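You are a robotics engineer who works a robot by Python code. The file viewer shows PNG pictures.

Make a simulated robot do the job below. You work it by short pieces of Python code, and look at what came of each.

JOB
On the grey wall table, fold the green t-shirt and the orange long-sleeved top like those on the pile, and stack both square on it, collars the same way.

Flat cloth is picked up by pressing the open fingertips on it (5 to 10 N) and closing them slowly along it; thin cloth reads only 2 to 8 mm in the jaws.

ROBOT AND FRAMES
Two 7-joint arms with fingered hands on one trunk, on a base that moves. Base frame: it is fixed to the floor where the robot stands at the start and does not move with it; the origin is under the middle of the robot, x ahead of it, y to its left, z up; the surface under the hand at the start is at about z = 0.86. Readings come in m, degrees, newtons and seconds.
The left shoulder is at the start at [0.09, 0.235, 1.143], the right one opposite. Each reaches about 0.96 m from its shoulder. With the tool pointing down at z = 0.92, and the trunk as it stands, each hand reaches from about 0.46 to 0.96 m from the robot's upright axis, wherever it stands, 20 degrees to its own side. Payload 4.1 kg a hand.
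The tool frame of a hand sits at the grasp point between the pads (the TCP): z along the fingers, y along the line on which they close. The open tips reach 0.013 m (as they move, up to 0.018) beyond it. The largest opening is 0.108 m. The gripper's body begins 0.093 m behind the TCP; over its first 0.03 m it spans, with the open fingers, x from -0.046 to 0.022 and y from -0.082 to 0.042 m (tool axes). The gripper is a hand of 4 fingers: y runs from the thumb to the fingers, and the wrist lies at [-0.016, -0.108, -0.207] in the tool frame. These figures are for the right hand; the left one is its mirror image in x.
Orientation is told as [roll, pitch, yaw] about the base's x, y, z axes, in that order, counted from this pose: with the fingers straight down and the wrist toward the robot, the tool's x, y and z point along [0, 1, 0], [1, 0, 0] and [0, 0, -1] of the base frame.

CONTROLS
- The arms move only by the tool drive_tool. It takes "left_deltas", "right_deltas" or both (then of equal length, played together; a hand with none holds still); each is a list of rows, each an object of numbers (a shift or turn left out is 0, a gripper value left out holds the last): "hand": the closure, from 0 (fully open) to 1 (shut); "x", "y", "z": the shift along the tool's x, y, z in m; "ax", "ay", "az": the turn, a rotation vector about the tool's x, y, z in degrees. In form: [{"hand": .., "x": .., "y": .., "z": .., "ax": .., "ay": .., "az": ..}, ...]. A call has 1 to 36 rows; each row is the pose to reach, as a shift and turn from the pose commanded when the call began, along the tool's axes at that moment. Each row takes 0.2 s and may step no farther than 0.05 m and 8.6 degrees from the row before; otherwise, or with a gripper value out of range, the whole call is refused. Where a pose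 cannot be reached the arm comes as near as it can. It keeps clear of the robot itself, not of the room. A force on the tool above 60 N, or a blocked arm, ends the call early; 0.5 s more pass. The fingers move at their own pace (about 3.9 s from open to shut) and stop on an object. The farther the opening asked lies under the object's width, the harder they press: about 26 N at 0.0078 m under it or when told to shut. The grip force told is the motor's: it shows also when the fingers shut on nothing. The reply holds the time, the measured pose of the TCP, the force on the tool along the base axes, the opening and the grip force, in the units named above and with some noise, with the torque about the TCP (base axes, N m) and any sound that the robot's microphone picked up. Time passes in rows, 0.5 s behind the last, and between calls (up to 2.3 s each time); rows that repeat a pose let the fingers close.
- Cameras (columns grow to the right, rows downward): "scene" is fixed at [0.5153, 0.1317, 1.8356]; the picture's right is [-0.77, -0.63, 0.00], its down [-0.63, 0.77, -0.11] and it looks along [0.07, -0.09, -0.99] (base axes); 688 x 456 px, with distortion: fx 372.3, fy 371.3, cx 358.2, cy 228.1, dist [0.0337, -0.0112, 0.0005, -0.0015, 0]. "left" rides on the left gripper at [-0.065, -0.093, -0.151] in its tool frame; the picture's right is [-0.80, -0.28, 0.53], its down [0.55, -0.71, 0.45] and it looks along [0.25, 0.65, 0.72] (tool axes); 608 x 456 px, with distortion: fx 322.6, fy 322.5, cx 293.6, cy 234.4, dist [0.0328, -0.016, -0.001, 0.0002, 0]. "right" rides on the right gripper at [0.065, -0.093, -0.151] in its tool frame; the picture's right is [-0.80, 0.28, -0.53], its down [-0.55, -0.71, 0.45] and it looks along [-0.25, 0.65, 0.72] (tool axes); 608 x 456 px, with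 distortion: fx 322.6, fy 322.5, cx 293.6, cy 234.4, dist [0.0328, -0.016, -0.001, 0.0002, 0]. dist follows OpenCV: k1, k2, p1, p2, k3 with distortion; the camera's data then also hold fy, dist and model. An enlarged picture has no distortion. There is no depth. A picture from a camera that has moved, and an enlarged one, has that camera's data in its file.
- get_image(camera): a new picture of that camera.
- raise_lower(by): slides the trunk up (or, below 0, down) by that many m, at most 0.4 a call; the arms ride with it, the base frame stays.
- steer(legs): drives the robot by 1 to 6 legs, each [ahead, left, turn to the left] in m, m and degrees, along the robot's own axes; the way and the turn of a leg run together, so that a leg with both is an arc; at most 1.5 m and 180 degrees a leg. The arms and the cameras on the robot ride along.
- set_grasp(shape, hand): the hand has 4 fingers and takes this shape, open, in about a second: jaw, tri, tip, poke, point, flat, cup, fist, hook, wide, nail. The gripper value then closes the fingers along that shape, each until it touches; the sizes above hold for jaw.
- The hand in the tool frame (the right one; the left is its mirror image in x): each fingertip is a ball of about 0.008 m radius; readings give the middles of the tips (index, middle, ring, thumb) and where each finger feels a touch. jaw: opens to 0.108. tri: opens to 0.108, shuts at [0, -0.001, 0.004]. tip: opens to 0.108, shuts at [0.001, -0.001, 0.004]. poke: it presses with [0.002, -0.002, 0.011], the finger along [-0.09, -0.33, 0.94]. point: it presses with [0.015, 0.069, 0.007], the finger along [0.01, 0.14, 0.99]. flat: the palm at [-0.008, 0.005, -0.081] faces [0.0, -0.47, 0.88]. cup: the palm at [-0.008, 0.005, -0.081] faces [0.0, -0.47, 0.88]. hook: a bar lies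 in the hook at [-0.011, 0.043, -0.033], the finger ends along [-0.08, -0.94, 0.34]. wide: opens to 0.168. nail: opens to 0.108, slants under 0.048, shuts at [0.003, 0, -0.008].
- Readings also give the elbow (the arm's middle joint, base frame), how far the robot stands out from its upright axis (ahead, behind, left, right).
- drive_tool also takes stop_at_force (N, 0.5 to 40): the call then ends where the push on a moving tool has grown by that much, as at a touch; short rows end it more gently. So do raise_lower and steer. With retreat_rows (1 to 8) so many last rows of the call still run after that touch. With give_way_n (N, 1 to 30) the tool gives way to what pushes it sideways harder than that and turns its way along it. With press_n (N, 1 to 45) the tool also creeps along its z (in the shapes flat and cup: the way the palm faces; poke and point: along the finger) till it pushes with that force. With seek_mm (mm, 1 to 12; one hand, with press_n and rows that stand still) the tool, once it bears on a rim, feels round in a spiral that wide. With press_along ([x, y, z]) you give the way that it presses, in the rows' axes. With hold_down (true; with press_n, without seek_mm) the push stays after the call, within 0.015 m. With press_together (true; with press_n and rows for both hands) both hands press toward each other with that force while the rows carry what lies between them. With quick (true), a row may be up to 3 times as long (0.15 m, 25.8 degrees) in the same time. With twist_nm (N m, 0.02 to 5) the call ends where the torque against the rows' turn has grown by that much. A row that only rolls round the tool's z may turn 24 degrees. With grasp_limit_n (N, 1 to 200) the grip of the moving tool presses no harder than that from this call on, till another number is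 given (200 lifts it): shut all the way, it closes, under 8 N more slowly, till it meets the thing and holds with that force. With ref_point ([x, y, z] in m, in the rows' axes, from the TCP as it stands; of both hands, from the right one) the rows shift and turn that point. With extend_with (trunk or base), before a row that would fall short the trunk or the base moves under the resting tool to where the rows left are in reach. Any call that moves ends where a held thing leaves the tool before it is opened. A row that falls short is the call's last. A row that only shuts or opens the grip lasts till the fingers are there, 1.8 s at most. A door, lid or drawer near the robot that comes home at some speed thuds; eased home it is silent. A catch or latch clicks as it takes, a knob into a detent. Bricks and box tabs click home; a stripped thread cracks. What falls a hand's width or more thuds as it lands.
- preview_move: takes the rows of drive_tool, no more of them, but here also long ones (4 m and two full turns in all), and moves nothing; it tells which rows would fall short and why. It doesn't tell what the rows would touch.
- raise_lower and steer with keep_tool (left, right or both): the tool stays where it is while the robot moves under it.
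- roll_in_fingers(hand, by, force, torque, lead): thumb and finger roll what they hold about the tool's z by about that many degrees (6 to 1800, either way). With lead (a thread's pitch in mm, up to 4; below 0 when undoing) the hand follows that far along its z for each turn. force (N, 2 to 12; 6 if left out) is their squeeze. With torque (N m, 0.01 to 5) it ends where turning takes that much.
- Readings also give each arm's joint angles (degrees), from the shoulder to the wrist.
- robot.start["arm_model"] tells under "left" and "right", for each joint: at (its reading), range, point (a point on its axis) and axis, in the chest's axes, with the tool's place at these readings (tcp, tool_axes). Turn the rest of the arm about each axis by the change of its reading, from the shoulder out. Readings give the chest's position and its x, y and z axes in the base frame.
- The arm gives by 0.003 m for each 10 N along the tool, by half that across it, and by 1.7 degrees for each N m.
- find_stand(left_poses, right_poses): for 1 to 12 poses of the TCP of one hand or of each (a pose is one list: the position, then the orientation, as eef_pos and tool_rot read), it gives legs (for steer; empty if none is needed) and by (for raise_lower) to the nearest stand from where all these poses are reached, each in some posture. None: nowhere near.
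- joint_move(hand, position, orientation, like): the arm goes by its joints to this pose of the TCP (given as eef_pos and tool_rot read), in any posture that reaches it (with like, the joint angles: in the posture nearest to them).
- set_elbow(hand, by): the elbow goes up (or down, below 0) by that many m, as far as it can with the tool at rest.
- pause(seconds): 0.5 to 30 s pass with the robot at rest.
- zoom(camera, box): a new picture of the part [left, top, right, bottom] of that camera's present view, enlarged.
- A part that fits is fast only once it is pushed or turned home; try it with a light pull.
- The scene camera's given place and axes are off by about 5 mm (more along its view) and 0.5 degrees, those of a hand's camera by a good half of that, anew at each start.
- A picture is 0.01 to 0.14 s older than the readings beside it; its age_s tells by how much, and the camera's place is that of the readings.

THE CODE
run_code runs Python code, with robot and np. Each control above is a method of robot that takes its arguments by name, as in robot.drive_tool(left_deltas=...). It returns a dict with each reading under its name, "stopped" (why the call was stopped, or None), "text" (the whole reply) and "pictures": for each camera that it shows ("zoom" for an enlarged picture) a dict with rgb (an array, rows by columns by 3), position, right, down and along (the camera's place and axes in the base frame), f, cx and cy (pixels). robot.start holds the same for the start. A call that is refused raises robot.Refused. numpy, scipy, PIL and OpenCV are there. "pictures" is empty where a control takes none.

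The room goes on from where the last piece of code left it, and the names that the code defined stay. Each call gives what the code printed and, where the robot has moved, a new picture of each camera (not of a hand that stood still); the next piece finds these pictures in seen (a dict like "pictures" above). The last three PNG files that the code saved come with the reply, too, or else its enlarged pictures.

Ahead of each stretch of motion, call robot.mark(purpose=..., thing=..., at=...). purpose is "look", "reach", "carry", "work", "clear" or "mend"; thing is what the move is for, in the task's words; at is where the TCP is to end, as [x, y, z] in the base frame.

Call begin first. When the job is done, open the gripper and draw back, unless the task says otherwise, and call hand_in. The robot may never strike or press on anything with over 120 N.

Request:
begin()

```text
The code runs in /workdir/runs/start0.
time_s: 0.0
left_eef_pos: [0.5767, 0.212, 1.0743]
left_tool_rot: [0.1, 0.1, 0.0]
left_contact_force: [0.0, 0.0, 0.0]
left_wrist_torque: [0.0, 0.0, 0.0]
left_grip_width: 0.1076
left_grip_force: 0.1
left_shape: jaw
left_fingertips: [[-0.0095, 0.0615, 0.0044], [0.0097, 0.0622, 0.0042], [0.0282, 0.0623, 0.0001], [0.0065, -0.0604, 0.0017]]
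left_joint angles: [68.9, 67.2, -42.7, 134.1, 67.6, -97.1, 75.7]
left_elbow: [0.343, 0.524, 1.156]
right_eef_pos: [0.6016, -0.2752, 1.1381]
right_tool_rot: [0.0, 0.1, 0.0]
right_contact_force: [0.0, 0.0, 0.0]
right_wrist_torque: [0.0, 0.0, 0.0]
right_grip_width: 0.1079
right_grip_force: 0.0
right_shape: jaw
right_fingertips: [[0.009, 0.0602, 0.004], [-0.009, 0.0619, 0.0046], [-0.0275, 0.0618, 0.0001], [-0.007, -0.0599, 0.0028]]
right_joint angles: [73.4, 71.8, -33.0, 101.9, -104.8, 95.4, -138.4]
right_elbow: [0.324, -0.536, 1.194]
trunk travel left (down, up): [-0.637, 0.303]
robot x, y, heading: [-0.0016, -0.0062, -0.0]
stands out: [0.68, 0.29, 0.6, 0.62]
chest position: [0.0045, -0.0003, 1.1296]
chest axes: [[1.0, 0.0, -0.004], [0.0, 1.0, 0.0002], [0.004, -0.0002, 1.0]]
at 0 s; pictures: scene, right, left
```

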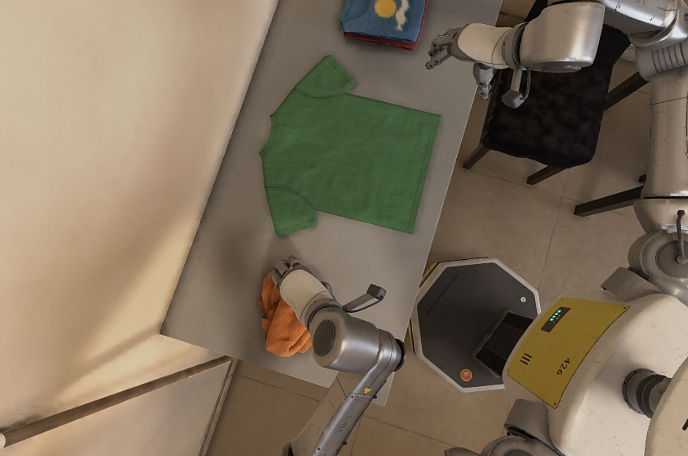

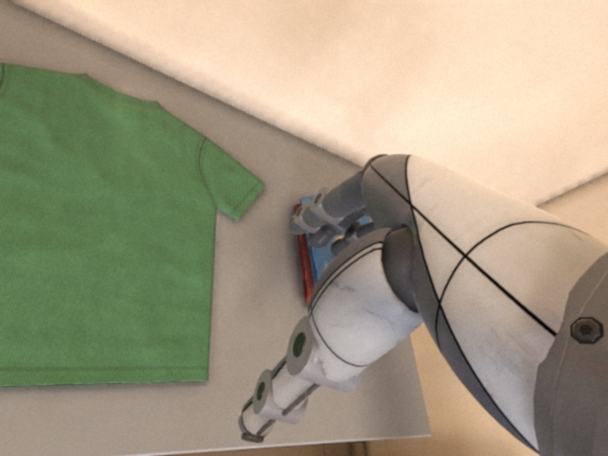

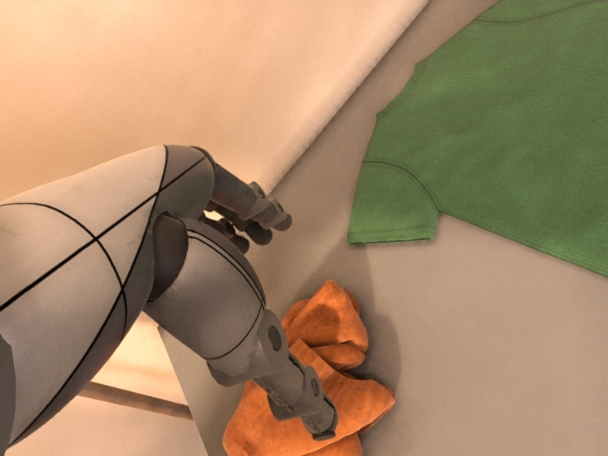

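```python
import numpy as np, cv2
from PIL import Image
print(robot.start.keys())
for k,v in robot.start['pictures'].items():
    print(k,{a:(b if a!='rgb' else b.shape) for a,b in v.items()})
print(robot.start['arm_model'])
z1=robot.zoom(camera='scene',box=[300,0,460,106])
z2=robot.zoom(camera='scene',box=[200,30,480,260])
z3=robot.zoom(camera='scene',box=[200,230,400,400])
print({a:(b if a!='rgb' else b.shape) for a,b in z1['pictures']['zoom'].items()})
```

```text
dict_keys(['stopped', 'text', 'time_s', 'left_eef_pos', 'left_tool_rot', 'left_contact_force', 'left_wrist_torque', 'left_grip_width', 'left_grip_force', 'left_shape', 'left_fingertips', 'left_joint angles', 'left_elbow', 'right_eef_pos', 'right_tool_rot', 'right_contact_force', 'right_wrist_torque', 'right_grip_width', 'right_grip_force', 'right_shape', 'right_fingertips', 'right_joint angles', 'right_elbow', 'trunk travel left (down, up)', 'robot x, y, heading', 'stands out', 'chest position', 'chest axes', 'pictures', 'arm_model'])
scene {'position': array([0.5153, 0.1317, 1.8356]), 'right': array([-0.7734, -0.634 ,  0.    ]), 'down': array([-0.6298,  0.7684, -0.1136]), 'along': array([ 0.072 , -0.0879, -0.9935]), 'f': 372.3, 'cx': 358.2, 'cy': 228.1, 'fy': 371.3, 'dist': array([ 0.0337, -0.0112,  0.0005, -0.0015,  0.    ]), 'model': 'radial', 'age_s': 0.041, 'rgb': (456, 688, 3)}
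right {'position': array([ 0.5086, -0.2113,  1.2891]), 'right': array([ 0.2835, -0.7985,  0.5311]), 'down': array([-0.7059, -0.5486, -0.4481]), 'along': array([ 0.6491, -0.2479, -0.7192]), 'f': 322.6, 'cx': 293.6, 'cy': 234.4, 'fy': 322.5, 'dist': array([ 0.0328, -0.016 , -0.001 ,  0.0002,  0.    ]), 'model': 'radial', 'age_s': 0.047, 'rgb': (456, 608, 3)}
left {'position': array([0.4832, 0.1469, 1.2262]), 'right': array([-0.284 , -0.7966, -0.5337]), 'down': array([-0.7057,  0.5505, -0.446 ]), 'along': array([ 0.6491,  0.2499, -0.7185]), 'f': 322.6, 'cx': 293.6, 'cy': 234.4, 'fy': 322.5, 'dist': array([ 0.0328, -0.016 , -0.001 ,  0.0002,  0.    ]), 'model': 'radial', 'age_s': 0.032, 'rgb': (456, 608, 3)}
{'left': {'at': [68.92, 67.23, -42.67, 134.12, 67.59, -97.11, 75.67], 'range': [[-66.0, 170.0], [-23.0, 147.0], [-147.0, 147.0], [2.0, 144.0], [-164.0, 164.0], [-115.0, 115.0], [-172.0, 172.0]], 'point': [[0.0655, 0.1659, 0.0005], [0.0857, 0.2354, 0.0139], [0.1545, 0.3274, 0.0148], [0.3387, 0.5242, 0.028], [0.3814, 0.4283, 0.062], [0.4585, 0.2285, 0.1557], [0.4918, 0.2286, 0.112]], 'axis': [[0.0012, -0.9554, -0.2953], [0.3562, -0.2755, 0.8929], [-0.5992, -0.8006, -0.008], [0.2858, -0.2045, -0.9362], [-0.1198, 0.9617, -0.2467], [-0.77, -0.2468, -0.5883], [-0.607, -0.0005, 0.7947]], 'slides': [False, False, False, False, False, False, False], 'tcp': [0.568, 0.2125, -0.0505], 'tool_axes': [[0.0003, 1.0, 0.0009], [1.0, -0.0003, 0.0065], [0.0065, 0.0009, -1.0]]}, 'right': {'at': [73.44, 71.85, -33.02, 101.85, -104.77, 95.35, -138.44], 'range': [[-66.0, 170.0], [-23.0, 147.0], [-147.0, 147.0], [2.0, 144.0], [-164.0, 164.0], [-115.0, 115.0], [-172.0, 172.0]], 'point': [[0.0655, -0.1654, 0.0006], [0.0863, -0.2344, 0.0156], [0.1499, -0.3295, 0.0254], [0.3193, -0.5356, 0.066], [0.3972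, -0.4881, 0.1279], [0.4829, -0.291, 0.2199], [0.5163, -0.291, 0.1762]], 'axis': [[-0.0012, -0.9553, 0.2957], [-0.2813, -0.2835, -0.9168], [0.5541, -0.828, 0.086], [-0.5036, -0.2512, 0.8266], [0.5349, 0.6607, 0.5266], [-0.5277, 0.748, -0.4026], [0.6071, 0.0007, -0.7946]], 'slides': [False, False, False, False, False, False, False], 'tcp': [0.5925, -0.2747, 0.0137], 'tool_axes': [[-0.0007, 1.0, 0.0003], [1.0, 0.0007, 0.0067], [0.0067, 0.0003, -1.0]]}}
{'position': array([0.5153, 0.1317, 1.8356]), 'right': array([-0.7734, -0.634 ,  0.    ]), 'down': array([-0.6298,  0.7684, -0.1136]), 'along': array([ 0.072 , -0.0879, -0.9935]), 'f': 1608.0, 'cx': 249.7, 'cy': 978.4, 'age_s': 0.041, 'rgb': (452, 688, 3)}
at 0 s; pictures: 002_zoom.png, 003_zoom.png, 004_zoom.png
```

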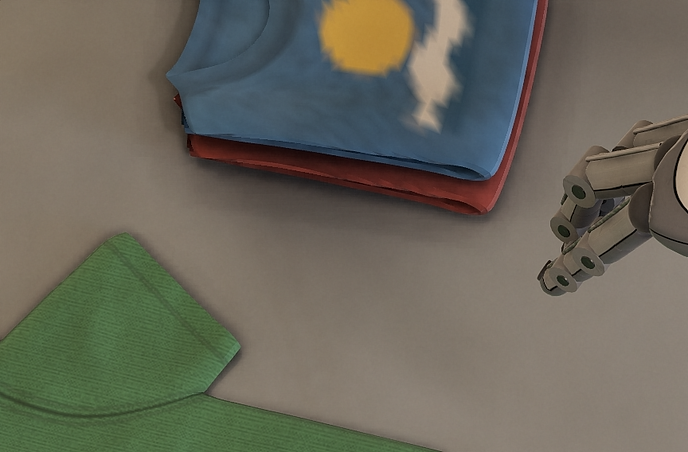

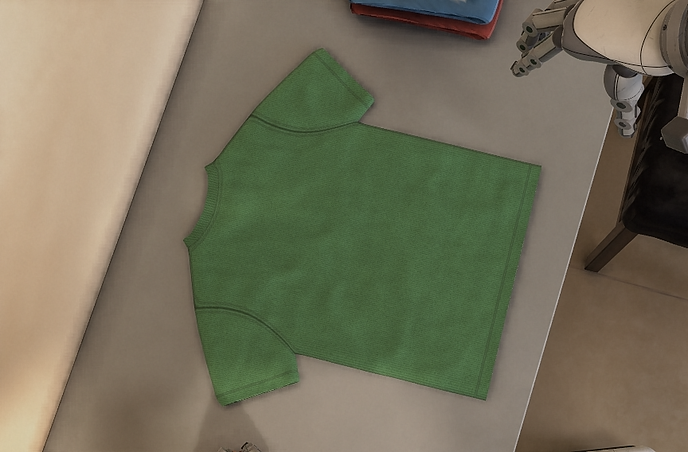

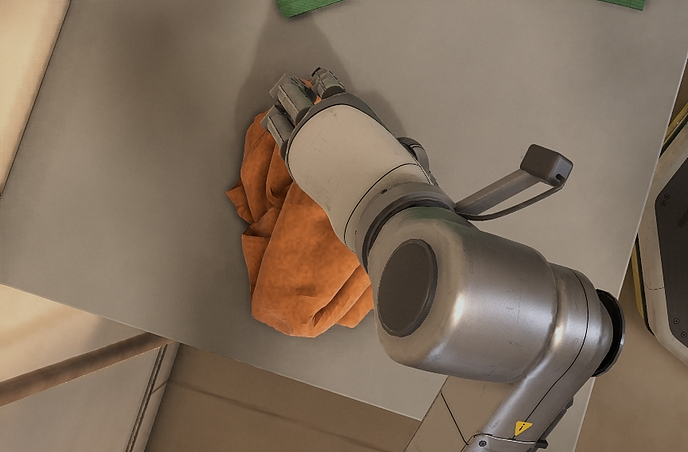

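```python
def Kof(p):
    return np.array([[p['f'],0,p['cx']],[0,p.get('fy',p['f']),p['cy']],[0,0,1.]])
def proj(p,P):
    P=np.atleast_2d(np.array(P,float))-p['position']
    R=np.array([p['right'],p['down'],p['along']])
    c=P@R.T
    x=c[:,0]/c[:,2];y=c[:,1]/c[:,2]
    d=p.get('dist',None)
    if d is not None:
        k1,k2,p1,p2,k3=d
        r2=x*x+y*y
        r2c=np.minimum(r2,2.5)
        s=1+k1*r2c+k2*r2c*r2c+k3*r2c**3
        x,y=x*s+2*p1*x*y+p2*(r2+2*x*x),y*s+p1*(r2+2*y*y)+2*p2*x*y
    u=p['f']*x+p['cx'];v=p.get('fy',p['f'])*y+p['cy']
    u[c[:,2]<=0]=-1e4
    return np.stack([u,v],1)
def ray(p,uv):
    uv=np.atleast_2d(np.array(uv,float))
    d=p.get('dist',None)
    n=cv2.undistortPoints(uv.reshape(-1,1,2),Kof(p),None if d is None else np.array(d)).reshape(-1,2)
    return n[:,:1]*p['right']+n[:,1:]*p['down']+p['along']
def back(p,uv,z=0.86):
    r=ray(p,uv)
    t=(z-p['position'][2])/r[:,2]
    return p['position']+r*t[:,None]
def tri(pa,ua,pb,ub):
    a=ray(pa,ua)[0];b=ray(pb,ub)[0]
    A=np.stack([a,-b],1);t=np.linalg.lstsq(A,pb['position']-pa['position'],rcond=None)[0]
    Pa=pa['position']+t[0]*a;Pb=pb['position']+t[1]*b
    return (Pa+Pb)/2,np.linalg.norm(Pa-Pb)
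S=robot.start['pictures']
sc=S['scene']
print('table corners/edges',back(sc,[[161,333],[279,0],[386,405],[502,0],[410,320],[330,388]]).round(3))
print('shirt',back(sc,[[441,115],[413,233],[329,54],[356,83],[349,93],[271,115],[260,152],[277,236],[317,224],[317,210]]).round(3))
print(tri(sc,[441,115],S['right'],[207,381]))
print(tri(sc,[329,54],S['right'],[265,184]))
print(tri(sc,[277,236],S['left'],[348,243]))
print(tri(sc,[317,224],S['left'],[434,238]))
print(back(S['right'],[[430,435],[0,452],[412,340],[360,168],[0,2]]).round(3))
```

```text
table corners/edges [[ 0.801  0.567  0.86 ]
 [ 1.166 -0.313  0.86 ]
 [ 0.251  0.344  0.86 ]
 [ 0.683 -0.709  0.86 ]
 [ 0.333  0.145  0.86 ]
 [ 0.385  0.402  0.86 ]]
shirt [[ 0.609 -0.338  0.86 ]
 [ 0.466 -0.036  0.86 ]
 [ 0.957 -0.28   0.86 ]
 [ 0.846 -0.262  0.86 ]
 [ 0.842 -0.228  0.86 ]
 [ 0.966 -0.045  0.86 ]
 [ 0.921  0.053  0.86 ]
 [ 0.738  0.197  0.86 ]
 [ 0.677  0.106  0.86 ]
 [ 0.701  0.077  0.86 ]]
(array([ 0.60237114, -0.31468775,  0.90547942]), np.float64(0.004438760137864549))
(array([ 0.94651136, -0.26875671,  0.87705622]), np.float64(0.007695750278014423))
(array([0.73362922, 0.19925993, 0.87437057]), np.float64(0.007229027104774288))
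(array([0.67607014, 0.10996695, 0.86973271]), np.float64(0.007827124211871551))
[[ 0.694 -0.721  0.86 ]
 [ 0.487 -0.182  0.86 ]
 [ 0.843 -0.67   0.86 ]
 [ 1.214 -0.459  0.86 ]
 [ 0.946  0.207  0.86 ]]
at 0 s; pictures: none, as the robot has not moved
```

```python
TH=np.radians(22.4)
U=np.array([np.cos(TH),np.sin(TH),0]);V=np.array([-np.sin(TH),np.cos(TH),0]);Z=np.array([0,0,1.])
def T2B(u,v,z=0.86): return u*U+v*V+z*Z
def B2T(P):
    P=np.atleast_2d(P); return np.stack([P@U,P@V,P[:,2]],1)
def rect(p,z=0.86,ur=(0.25,1.05),vr=(-1.05,0.35),s=900,grid=True,name=None):
    # image: up = +u (towards wall), left=+v
    H=int((ur[1]-ur[0])*s);W=int((vr[1]-vr[0])*s)
    uu=ur[1]-(np.arange(H)+.5)/s; vv=vr[1]-(np.arange(W)+.5)/s
    P=uu[:,None,None]*U+vv[None,:,None]*V+z*Z
    q=proj(p,P.reshape(-1,3)).reshape(H,W,2).astype(np.float32)
    im=cv2.remap(np.ascontiguousarray(p['rgb']),q[...,0],q[...,1],cv2.INTER_CUBIC)
    if grid:
        ov=im.copy()
        for u in np.arange(np.ceil(ur[0]*20)/20,ur[1],0.05):
            y=int(round((ur[1]-u)*s-.5)); cv2.line(ov,(0,y),(W,y),(255,255,255) if round(u*100)%10==0 else (160,160,160),1)
        for v in np.arange(np.ceil(vr[0]*20)/20,vr[1],0.05):
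            x=int(round((vr[1]-v)*s-.5)); cv2.line(ov,(x,0),(x,H),(255,255,255) if round(v*100)%10==0 else (160,160,160),1)
        im=cv2.addWeighted(im,0.75,ov,0.25,0)
        for u in np.arange(np.ceil(ur[0]*10)/10,ur[1],0.1):
            y=int((ur[1]-u)*s); cv2.putText(im,'%.1f'%u,(2,y-2),0,0.45,(255,255,0),1)
        for v in np.arange(np.ceil(vr[0]*10)/10,vr[1],0.1):
            x=int((vr[1]-v)*s); cv2.putText(im,'%.1f'%v,(x+2,12),0,0.45,(255,255,0),1)
    if name: Image.fromarray(im).save(name)
    return im
rect(sc,name='a.png');rect(S['right'],name='b.png');rect(S['left'],name='c.png');
```

```text
at 0 s; pictures: a.png, b.png, c.png
```

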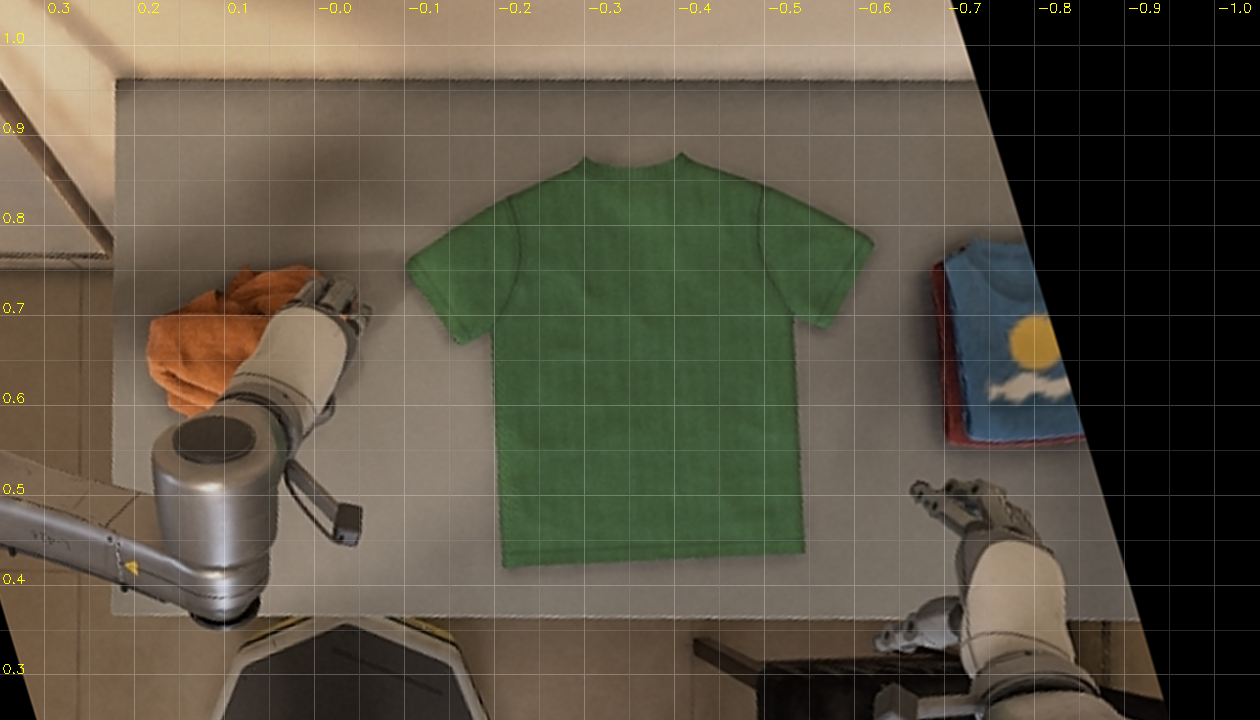

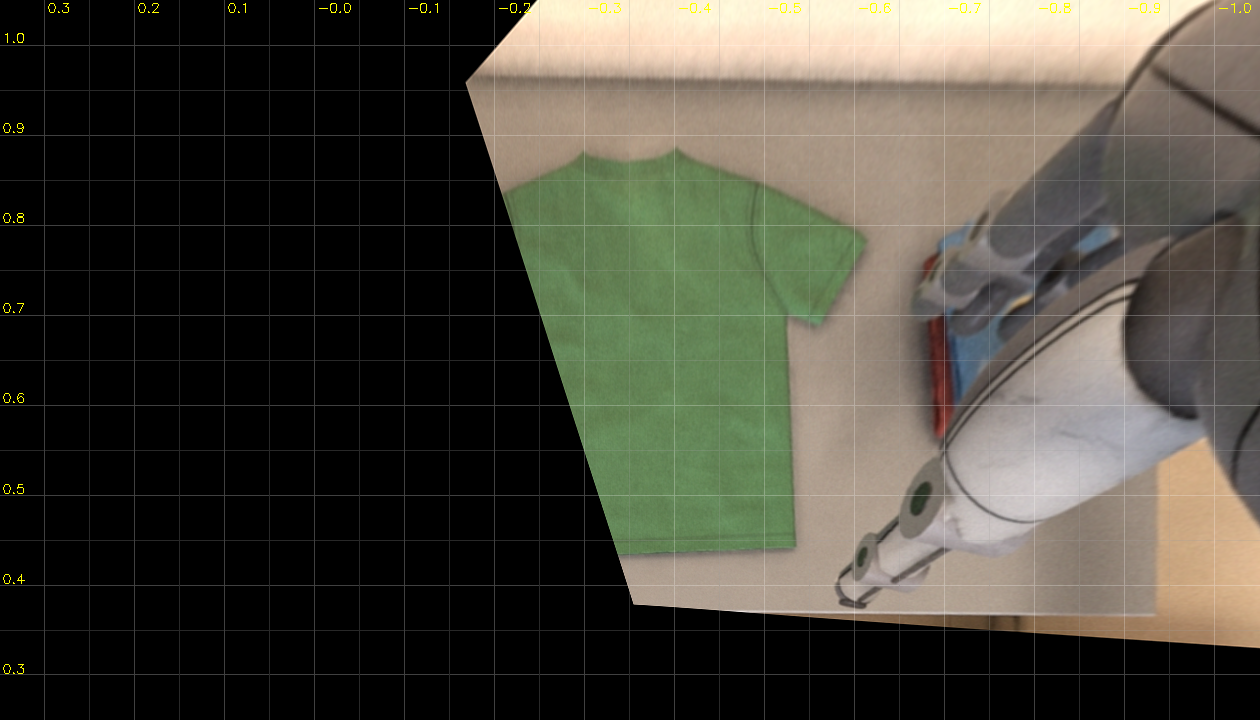

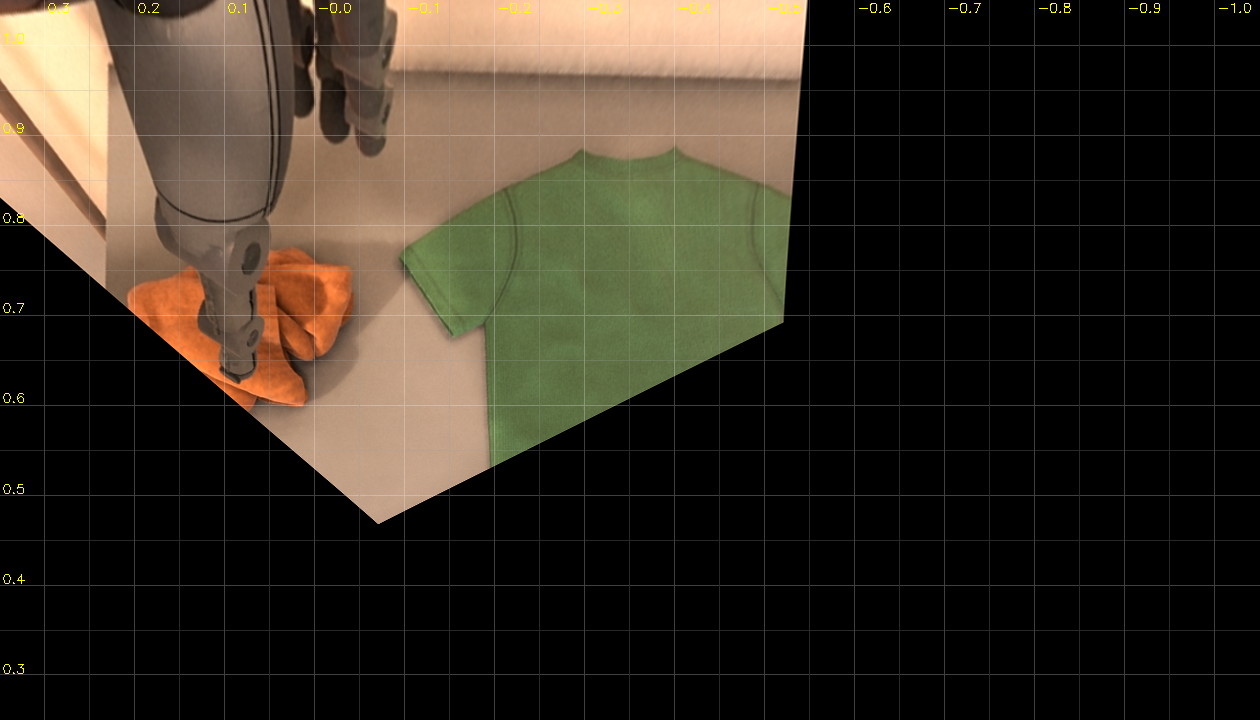

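```python
print('chair feet',B2T(back(sc,[[467,167],[531,182],[578,212],[640,180]],0.0)).round(3))
print('seat',B2T(back(sc,[[481,146],[588,163],[630,40]],0.46)).round(3))
for z in (0.2,0.3,0.35):
    print('base',z,B2T(back(sc,[[440,262],[497,258],[538,291],[412,305],[411,350],[462,391],[502,387]],z)).round(3))
z1=robot.zoom(camera='scene',box=[440,0,688,230])
z2=robot.zoom(camera='scene',box=[245,90,325,170])
z3=robot.zoom(camera='right',box=[270,170,420,320])
```

```text
chair feet [[ 0.153 -0.733  0.   ]
 [-0.172 -0.751  0.   ]
 [-0.43  -0.67   0.   ]
 [-0.683 -0.915  0.   ]]
seat [[ 0.217 -0.663  0.46 ]
 [-0.182 -0.713  0.46 ]
 [-0.223 -1.238  0.46 ]]
base 0.2 [[ 0.195 -0.215  0.2  ]
 [-0.037 -0.304  0.2  ]
 [-0.24  -0.218  0.2  ]
 [ 0.262 -0.001  0.2  ]
 [ 0.214  0.181  0.2  ]
 [-0.035  0.277  0.2  ]
 [-0.19   0.212  0.2  ]]
base 0.3 [[ 0.216 -0.206  0.3  ]
 [-0.003 -0.29   0.3  ]
 [-0.194 -0.209  0.3  ]
 [ 0.278 -0.006  0.3  ]
 [ 0.233  0.165  0.3  ]
 [-0.     0.255  0.3  ]
 [-0.146  0.194  0.3  ]]
base 0.35 [[ 0.226 -0.202  0.35 ]
 [ 0.014 -0.283  0.35 ]
 [-0.17  -0.205  0.35 ]
 [ 0.286 -0.008  0.35 ]
 [ 0.243  0.157  0.35 ]
 [ 0.017  0.245  0.35 ]
 [-0.124  0.186  0.35 ]]
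at 0 s; pictures: 005_zoom.png, 006_zoom.png, 007_zoom.png
```

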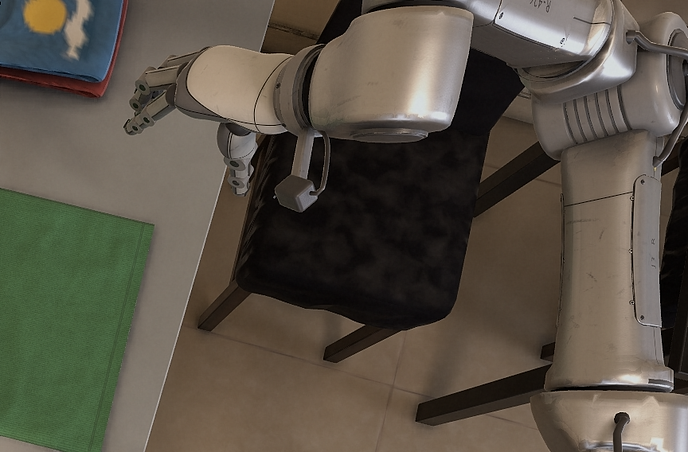

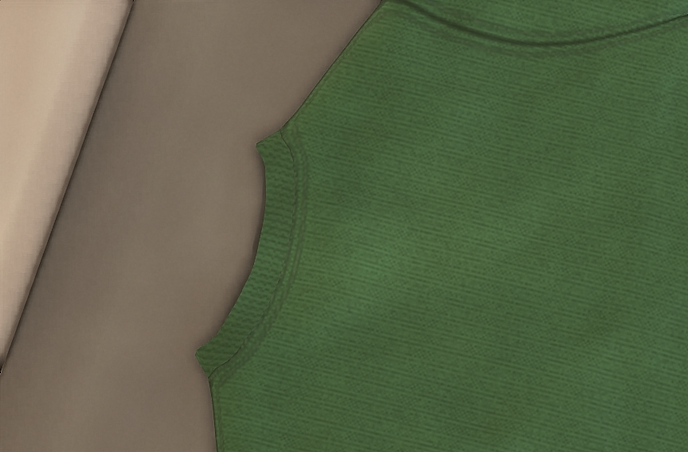

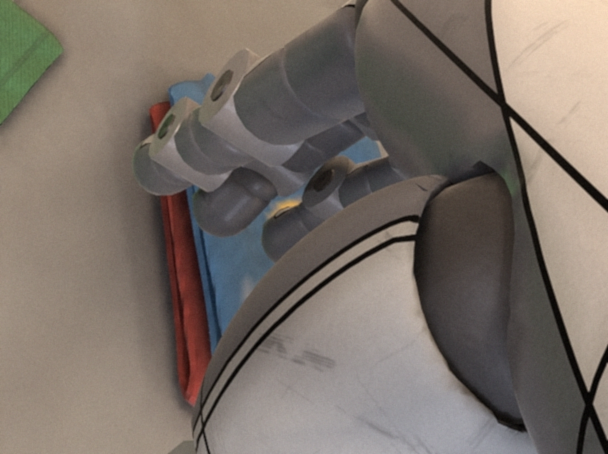

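```python
from scipy.spatial.transform import Rotation as Rot, Slerp
from scipy.optimize import least_squares
R0=np.array([[0,1,0],[1,0,0],[0,0,-1.]]).T
def rpy2R(r): return Rot.from_euler('xyz',r,degrees=True).as_matrix()@R0
def R2rpy(R): return Rot.from_matrix(R@R0.T).as_euler('xyz',degrees=True)
RT=Rot.from_euler('z',TH).as_matrix()
def ori(yaw,pitch=0,roll=0):
    # yaw relative to table; pitch>0: fingers point away from wrist side (hand flatter); roll about closing axis
    return RT@Rot.from_euler('z',yaw,degrees=True).as_matrix()@Rot.from_euler('y',-pitch,degrees=True).as_matrix()@Rot.from_euler('x',roll,degrees=True).as_matrix()@R0
AM=robot.start['arm_model']
def fk(h,q):
    m=AM[h];R=np.eye(3);t=np.zeros(3);pts=[]
    for i in range(7):
        a=np.array(m['axis'][i]);a=a/np.linalg.norm(a);p=np.array(m['point'][i])
        pts.append(R@p+t)
        Ri=Rot.from_rotvec(a*np.radians(q[i]-m['at'][i])).as_matrix()
        t=t+R@(p-Ri@p);R=R@Ri
    return R@np.array(m['tcp'])+t, R@np.array(m['tool_axes']).T, np.array(pts)
def ik(h,P,R,stand,q0=None,cz=1.1296):
    # stand=(u,v,heading rel. table)
    Rb=RT@Rot.from_euler('z',stand[2],degrees=True).as_matrix()
    c=T2B(stand[0],stand[1],cz)+Rb@np.array([0.006,0,0])
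    Pc=Rb.T@(P-c);Rc=Rb.T@R
    rg=np.array(AM[h]['range']);q0=np.array(AM[h]['at'] if q0 is None else q0,float)
    q0=np.clip(q0,rg[:,0]+3.1,rg[:,1]-3.1)
    def f(q):
        p,r,_=fk(h,q)
        return np.r_[(p-Pc)*100,Rot.from_matrix(r@Rc.T).as_rotvec()*20,(q-q0)*0.0006]
    s=least_squares(f,q0,bounds=(rg[:,0]+3,rg[:,1]-3),max_nfev=60)
    e=f(s.x);el=Rb@fk(h,s.x)[2][3]+c
    return s.x,np.linalg.norm(e[:3])/100,np.degrees(np.linalg.norm(e[3:6])/20),B2T(el)[0]
st=(-0.02,-0.32,0)
tests=[('left',(0.73,-0.13,0.875),-60),('left',(0.73,-0.40,0.885),-110),('right',(0.45,-0.22,0.875),90),('right',(0.45,-0.35,0.875),90),
('right',(0.745,-0.58,0.875),60),('right',(0.745,-0.31,0.885),110),('left',(0.46,-0.52,0.875),-90),('left',(0.46,-0.38,0.875),-90),
('left',(0.45,-0.30,0.875),-45),('right',(0.45,-0.44,0.875),45),('left',(0.86,-0.29,0.875),-20),('right',(0.86,-0.42,0.875),20),('left',(0.45,-0.30,0.875),0),('right',(0.45,-0.44,0.875),0)]
for h,p,y in tests:
    q,e,er,el=ik(h,T2B(*p),ori(y),st)
    print(h,p,y,q.round(0),round(e,4),round(er,1),el.round(2))
```

```text
left (0.73, -0.13, 0.875) -60 [ 58.  44. -43.  83.  82. -68. -20.] 0.0 0.0 [0.38 0.11 1.03]
left (0.73, -0.4, 0.885) -110 [ 87.   2. -39.  21.  91. -86. -79.] 0.0067 2.2 [ 0.44 -0.2   1.12]
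right (0.45, -0.22, 0.875) 90 [ 109.   33. -112.  107.  -90.   14. -169.] 0.0101 7.6 [ 0.43 -0.59  1.29]
right (0.45, -0.35, 0.875) 90 [ 126.   35. -135.  114. -144.  -14. -111.] 0.0 0.0 [ 0.38 -0.58  1.38]
right (0.745, -0.58, 0.875) 60 [ 105.   40. -144.   57. -161.  -44.  -85.] 0.0012 2.0 [ 0.43 -0.66  1.26]
right (0.745, -0.31, 0.885) 110 [  96.    4. -144.    7. -161.  -85.  -96.] 0.0102 3.4 [ 0.44 -0.45  1.13]
left (0.46, -0.52, 0.875) -90 [ 70.  17. -66. 108.  67. -64.  10.] 0.0 0.0 [ 0.44 -0.08  1.02]
left (0.46, -0.38, 0.875) -90 [ 60.  35. -59. 124.  72. -67.   4.] 0.0 0.0 [0.4  0.06 1.01]
left (0.45, -0.3, 0.875) -45 [ 53.  43. -63. 141.  39. -81.  55.] 0.0 0.0 [0.36 0.12 0.99]
right (0.45, -0.44, 0.875) 45 [  48.   61.  -45.  127. -116.   67. -154.] 0.0 0.0 [ 0.3  -0.85  1.04]
left (0.86, -0.29, 0.875) -20 [ 79.  17. -65.  44.  63. -54.  26.] 0.0 0.0 [ 0.45 -0.09  1.08]
right (0.86, -0.42, 0.875) 20 [  84.   30.  -84.   38.  -90.   42. -169.] 0.0105 5.4 [ 0.45 -0.62  1.13]
left (0.45, -0.3, 0.875) 0 [  62.   34.  -75.  141.   33. -112.  106.] 0.0 0.0 [0.41 0.04 1.01]
right (0.45, -0.44, 0.875) 0 [  58.   51.  -52.  135. -135.  101.  -99.] 0.0 0.0 [ 0.36 -0.79  1.04]
at 0 s; pictures: none, as the robot has not moved
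```

```python
last=robot.start
def leg_to(u,v,hd,cur):
    x0,y0,h0=cur
    P=T2B(u,v);d=P[:2]-np.array([x0,y0]);th=np.radians(np.degrees(TH)+hd-h0)
    a=np.radians(h0)+th/2
    sc_=1 if abs(th)<1e-6 else (th/2)/np.sin(th/2)
    l=np.array([[np.cos(a),np.sin(a)],[-np.sin(a),np.cos(a)]])@d*sc_
    return [float(l[0]),float(l[1]),float(np.degrees(th))]
lg=leg_to(0.02,-0.315,0,last['robot x, y, heading']);print(lg)
robot.mark(purpose='reach',thing='green t-shirt',at=T2B(0.60,-0.10,1.07).tolist())
last=robot.steer(legs=[lg])
print(last['text'])
```

```text
[0.08411134853055167, -0.3012599622410555, 22.4]
time_s: 2.3
left_eef_pos: [0.5914, 0.1382, 1.0745]
left_tool_rot: [0.0, 0.1, 22.5]
left_contact_force: [1.3, -1.1, -0.6]
left_wrist_torque: [0.13, 0.18, 0.11]
left_grip_width: 0.1076
left_grip_force: 0.1
left_shape: jaw
left_fingertips: [[-0.0095, 0.0615, 0.0044], [0.0097, 0.0622, 0.0042], [0.0282, 0.0623, 0.0001], [0.0065, -0.0604, 0.0017]]
left_joint angles: [69.0, 67.2, -42.6, 134.1, 67.7, -97.2, 75.7]
left_elbow: [0.258, 0.336, 1.157]
right_eef_pos: [0.8009, -0.3023, 1.1389]
right_tool_rot: [0.0, 0.1, 22.6]
right_contact_force: [1.4, -1.4, -0.3]
right_wrist_torque: [0.22, -0.03, 0.05]
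right_grip_width: 0.1079
right_grip_force: 0.1
right_shape: jaw
right_fingertips: [[0.009, 0.0602, 0.004], [-0.009, 0.0619, 0.0046], [-0.0275, 0.0618, 0.0001], [-0.007, -0.0599, 0.0028]]
right_joint angles: [73.5, 71.9, -33.0, 101.9, -104.7, 95.4, -138.5]
right_elbow: [0.645, -0.65, 1.194]
trunk travel left (down, up): [-0.637, 0.303]
robot x, y, heading: [0.1415, -0.2781, 22.5]
stands out: [0.68, 0.29, 0.6, 0.62]
chest position: [0.1444, -0.2766, 1.1296]
chest axes: [[0.9239, 0.3826, -0.0036], [-0.3826, 0.9239, -0.0011], [0.0029, 0.0023, 1.0]]
at 2 s; pictures: scene, right, left
```

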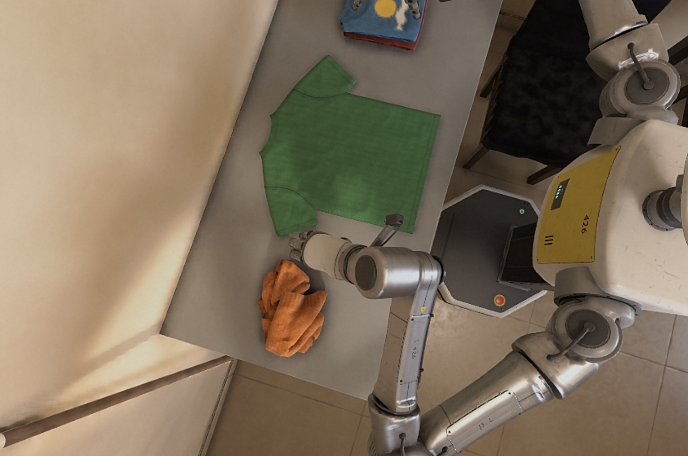

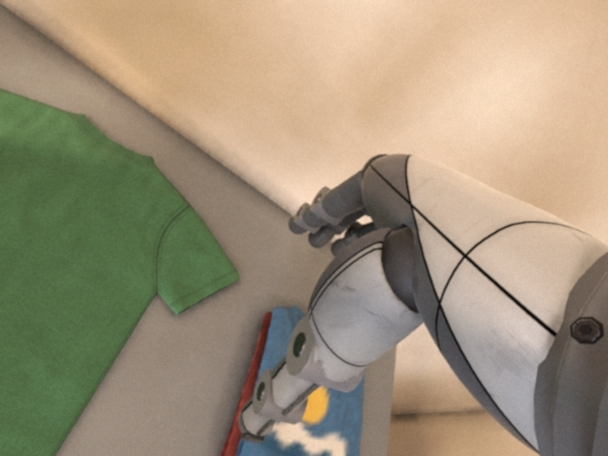

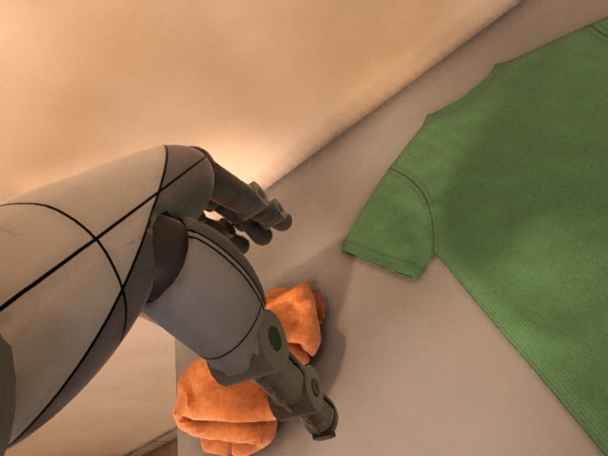

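```python
S1=dict(seen)
print(B2T(np.array([0.1415,-0.2781,0])))
rect(seen['right'],z=0.89,ur=(0.5,1.0),vr=(-1.0,-0.3),s=1300,name='a.png')
rect(seen['scene'],z=0.86,ur=(0.35,1.0),vr=(-0.9,0.25),s=1100,name='b.png')
rect(seen['left'],z=0.86,ur=(0.35,1.0),vr=(-0.6,0.25),s=1100,name='c.png')
# pile height by triangulation: sun centre
def blob(p,box,fn):
    im=p['rgb'].astype(float);m=fn(im);mm=np.zeros_like(m);mm[box[1]:box[3],box[0]:box[2]]=m[box[1]:box[3],box[0]:box[2]]
    ys,xs=np.nonzero(mm);return xs.mean(),ys.mean(),len(xs)
P,e=tri(sc,[339,24],seen['right'],[272,308]);print(B2T(P),e)
P,e=tri(S['right'],[302,197],seen['right'],[272,308]);print(B2T(P),e)
for a,b in (([265,184],[240,279]),([237,220],[176,316]),([157,101],[152,157]),([88,73],[84,114])):
    P,e=tri(S['right'],a,seen['right'],b);print(B2T(P).round(4),e)
for a,b in (([348,243],[341,250]),([434,238],[416,280]),([378,114],[428,115]),([416,64],[497,64])):
    P,e=tri(S['left'],a,seen['left'],b);print(B2T(P).round(4),e)
for a,b in (([428,115],[84,114]),([497,64],[152,157])):
    P,e=tri(seen['left'],a,seen['right'],b);print(B2T(P).round(4),e)
```

```text
[[ 0.02484759 -0.31103771  0.        ]]
[[ 0.75778102 -0.67745612  0.89883603]] 0.026201687010895553
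[[ 0.74033859 -0.66266708  0.90982554]] 0.0004409761190121483
[[ 0.7809 -0.6131  0.864 ]] 0.004603836678085463
[[ 0.6862 -0.5609  0.8622]] 0.001730003989501833
[[ 0.8849 -0.4031  0.8599]] 0.0007198051237667237
[[ 0.8724 -0.3022  0.8693]] 0.00025424047466445355
[[ 0.7586 -0.0926  0.8676]] 0.0019925540122638953
[[ 0.6688 -0.1531  0.8679]] 0.0020788832597404736
[[ 0.877  -0.294   0.8629]] 0.0004083619716895129
[[ 0.8873 -0.4027  0.8563]] 0.0006771852169832542
[[ 0.8822 -0.2959  0.8577]] 0.0005379194699275591
[[ 0.887  -0.4025  0.8565]] 0.0004995395695113337
at 2 s; pictures: a.png, b.png, c.png
```

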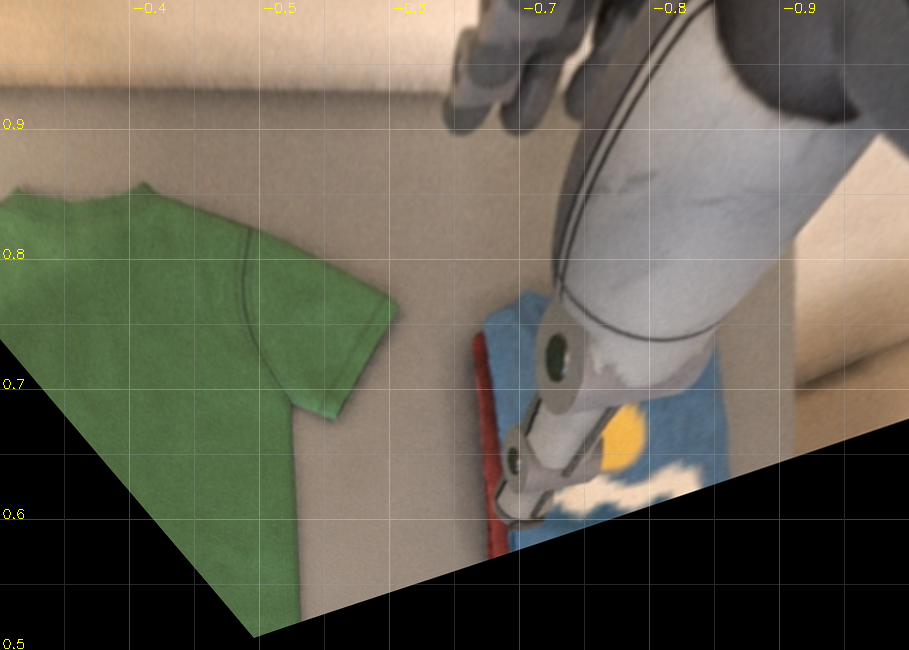

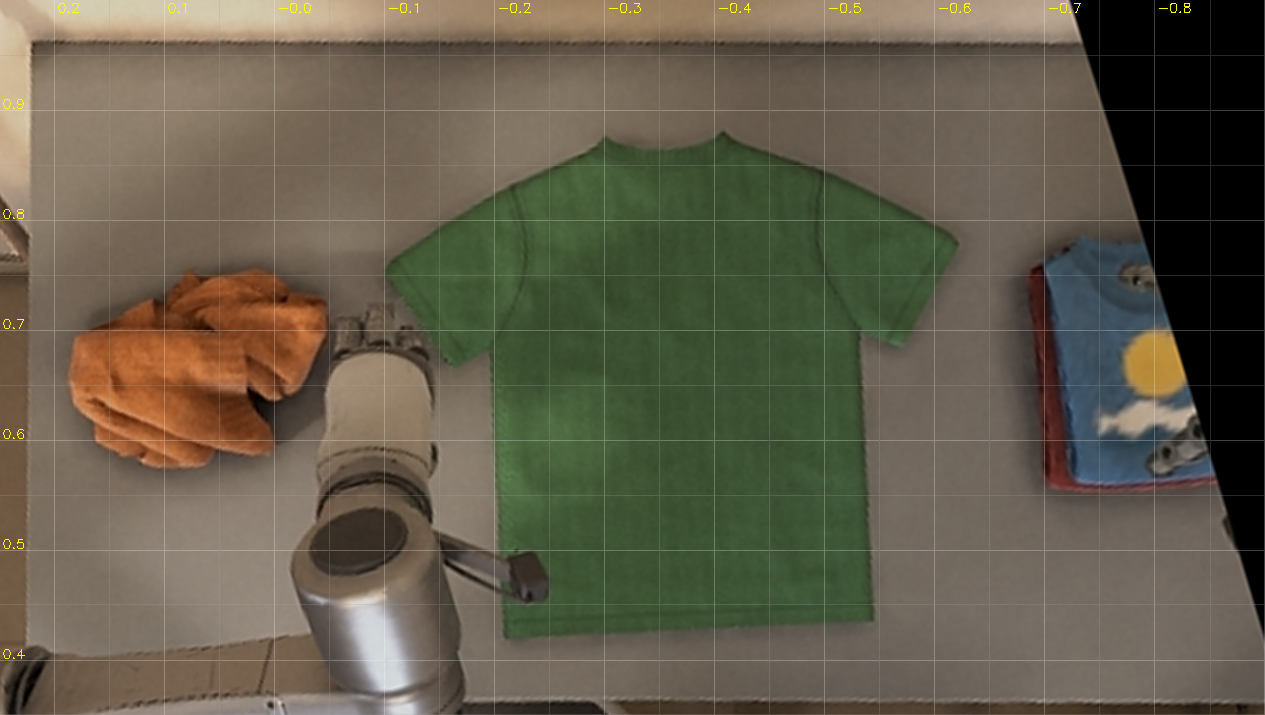

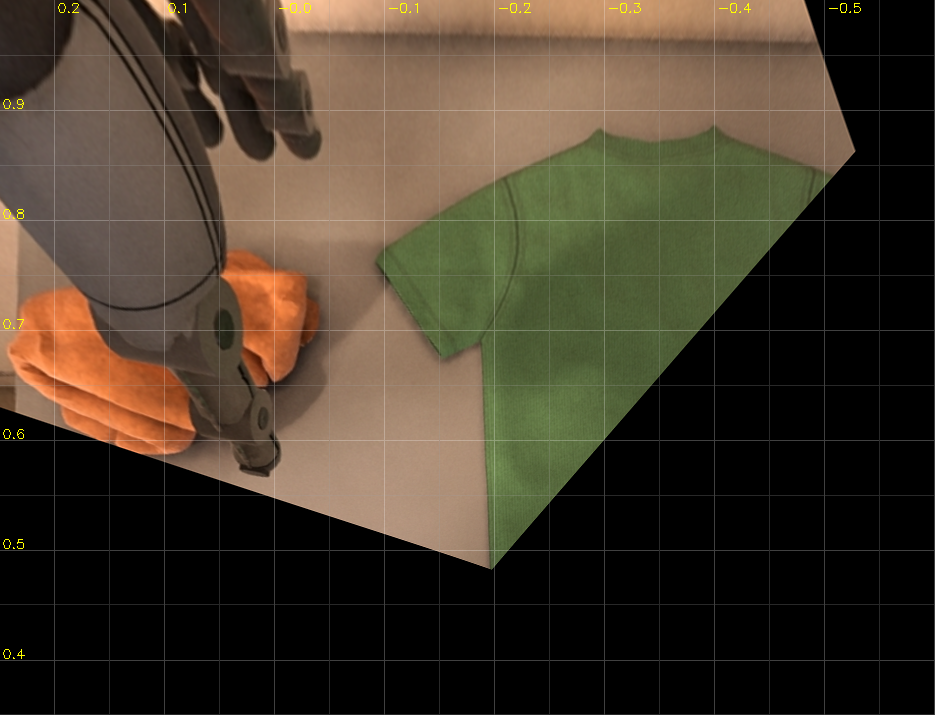

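```python
def cal(p):
    q=dict(p);q['position']=p['position']+0.005*U+0.009*V;return q
def stand():
    x,y,h=last['robot x, y, heading'];t=B2T(np.array([x,y,0]))[0];return (t[0],t[1],h-np.degrees(TH))
st=stand();print(st)
qL=np.array(last['left_joint angles'])
tests=[('left',(0.73,-0.13,0.875),-60,0),('left',(0.73,-0.40,0.885),-110,0),('left',(0.73,-0.40,0.885),-100,-20),('right',(0.45,-0.22,0.875),92,0),('right',(0.45,-0.22,1.0),92,0),('right',(0.45,-0.35,0.875),92,30),
('right',(0.745,-0.58,0.875),60,0),('right',(0.745,-0.31,0.885),110,0),('left',(0.46,-0.52,0.875),-90,0),('left',(0.46,-0.38,0.875),-90,30)]
for h,p,y,pi in tests:
    q,e,er,el=ik(h,T2B(*p),ori(y,pi),st,q0=[70,40,-45,100,68,-80,30])
    print(h,p,y,q.round(0),round(e,4),round(er,1),el.round(2))
qa=np.array(last['right_joint angles']);qb=ik('right',T2B(0.47,-0.30,1.0),ori(92),st,q0=[70,40,-45,100,68,-80,30])[0]
print(qb)
for t in np.linspace(0,1,11):
    p,r,pts=fk('right',qa+(qb-qa)*t);c=np.array([st[0],st[1],1.13])
    print(round(t,1),(p+c).round(3),r[:,2].round(2),(pts[3]+c).round(2),(pts[5]+c).round(2))
```

```text
(np.float64(0.024847592093131057), np.float64(-0.31103771020114807), np.float64(0.10000000000000142))
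left (0.73, -0.13, 0.875) -60 [ 54.  48. -41.  95.  79. -69. -13.] 0.0 0.0 [0.4  0.15 1.02]
left (0.73, -0.4, 0.885) -110 [ 76.   9. -40.  50.  89. -87. -62.] 0.0 0.0 [ 0.49 -0.13  1.06]
left (0.73, -0.4, 0.885) -100 [ 81.   7. -54.  53.  81. -87. -43.] 0.0 0.0 [ 0.49 -0.15  1.09]
right (0.45, -0.22, 0.875) 92 [ 59.  30. -61. 130.  66. -72.  11.] 0.0 0.0 [ 0.45 -0.66  0.98]
right (0.45, -0.22, 1.0) 92 [ 70.  30. -48. 131.  81. -79.  17.] 0.0 0.0 [ 0.48 -0.64  1.06]
right (0.45, -0.35, 0.875) 92 [ 23.  46. -29. 136.  90. -56. -28.] 0.0 0.0 [ 0.27 -0.8   0.89]
right (0.745, -0.58, 0.875) 60 [ 51.  51. -35.  88.  85. -72. -25.] 0.0 0.0 [ 0.39 -0.79  1.02]
right (0.745, -0.31, 0.885) 110 [ 73.  18. -39.  55.  92. -91. -65.] 0.0 0.0 [ 0.49 -0.56  1.06]
left (0.46, -0.52, 0.875) -90 [ 67.  15. -67. 114.  61. -68.  17.] 0.0 0.0 [ 0.47 -0.08  1.  ]
left (0.46, -0.38, 0.875) -90 [ 37.  38. -51. 133.  68. -45.  -9.] 0.0 0.0 [0.35 0.12 0.9 ]
[ 64.27508827  40.7652059  -41.2990055  133.92230794  88.64703813
 -79.41307933   8.12576166]
0.0 [ 0.617 -0.586  1.144] [ 0.01 -0.   -1.  ] [ 0.34 -0.85  1.2 ] [ 0.51 -0.6   1.35]
0.1 [ 0.57  -0.451  1.167] [-0.13  0.47 -0.87] [ 0.36 -0.84  1.18] [ 0.49 -0.58  1.35]
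0.2 [ 0.503 -0.358  1.236] [-0.38  0.8  -0.47] [ 0.37 -0.83  1.17] [ 0.48 -0.56  1.35]
0.3 [ 0.46  -0.32   1.332] [-0.51  0.86  0.1 ] [ 0.39 -0.81  1.16] [ 0.48 -0.55  1.34]
0.4 [ 0.469 -0.322  1.417] [-0.34  0.7   0.62] [ 0.4  -0.8   1.14] [ 0.48 -0.54  1.34]
0.5 [ 0.528 -0.336  1.453] [0.1  0.5  0.86] [ 0.41 -0.79  1.13] [ 0.49 -0.53  1.33]
0.6 [ 0.604 -0.335  1.422] [0.61 0.38 0.7 ] [ 0.42 -0.77  1.11] [ 0.5  -0.51  1.32]
0.7 [ 0.652 -0.314  1.329] [0.9  0.38 0.2 ] [ 0.43 -0.76  1.1 ] [ 0.51 -0.49  1.29]
0.8 [ 0.642 -0.286  1.204] [ 0.84  0.38 -0.39] [ 0.43 -0.75  1.08] [ 0.51 -0.47  1.27]
0.9 [ 0.571 -0.276  1.084] [ 0.46  0.28 -0.84] [ 0.44 -0.73  1.07] [ 0.5  -0.44  1.24]
1.0 [ 0.464 -0.301  1.   ] [ 0. -0. -1.] [ 0.44 -0.71  1.05] [ 0.48 -0.41  1.21]
at 2 s; pictures: none, as the robot has not moved
```

```python
cmd={}
def sync(r=None,hands=('left','right')):
    r=r or last
    for h in hands: cmd[h]=(np.array(r[h+'_eef_pos'],float),rpy2R(r[h+'_tool_rot']))
sync()
def brief(r=None,tips=False):
    r=r or last
    print('t',r['time_s'],'stopped:',r['stopped'])
    for h in ('left','right'):
        if h+'_eef_pos' not in r: continue
        R=RT.T@rpy2R(r[h+'_tool_rot'])
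        print(h,'uvz',B2T(np.array(r[h+'_eef_pos']))[0].round(4),'rpy',R2rpy(R).round(1),'F',(RT.T@np.array(r[h+'_contact_force'])).round(1),'w',r[h+'_grip_width'],'gf',r[h+'_grip_force'],'q',np.round(r[h+'_joint angles']).astype(int).tolist(),'el',B2T(np.array(r[h+'_elbow']))[0].round(2))
        if tips: print('   tips',r[h+'_fingertips'],{k:v for k,v in r.items() if k.startswith(h) and 'touch' in k})
    ex=[l for l in r['text'].split('\n') if not l.startswith(('left_','right_','time_s','trunk','robot x','stands','chest'))]
    if ex: print(ex)
P=T2B(0.46,-0.26,0.99)
qb=ik('right',P,ori(92),st,q0=[75,40,-50,120,75,-85,20])[0];print(qb)
robot.mark(purpose='reach',thing='green t-shirt',at=P.tolist())
try:
    last=robot.joint_move(hand='right',position=P.tolist(),orientation=R2rpy(ori(92)).tolist(),like=qb.tolist())
    brief();sync(hands=('right',))
except robot.Refused as e: print('refused',e)
```

```text
[ 67.16966847  36.46492108 -47.09802674 133.02168197  83.63864872
 -77.07990607  12.41159952]
t 6.4 stopped: None
left uvz [ 0.6002 -0.098   1.0742] rpy [-0.   0.1  0.1] F [-0.5 -0.4 -1.3] w 0.1076 gf 0.0 q [69, 67, -43, 134, 68, -97, 76] el [0.37 0.21 1.16]
right uvz [ 0.461  -0.2592  0.989 ] rpy [-0.1 -0.1 92.2] F [ 0.4 -0.5 -0.3] w 0.1079 gf 0.1 q [68, 37, -48, 133, 84, -76, 13] el [ 0.46 -0.68  1.06]
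at 6 s; pictures: scene, right
```

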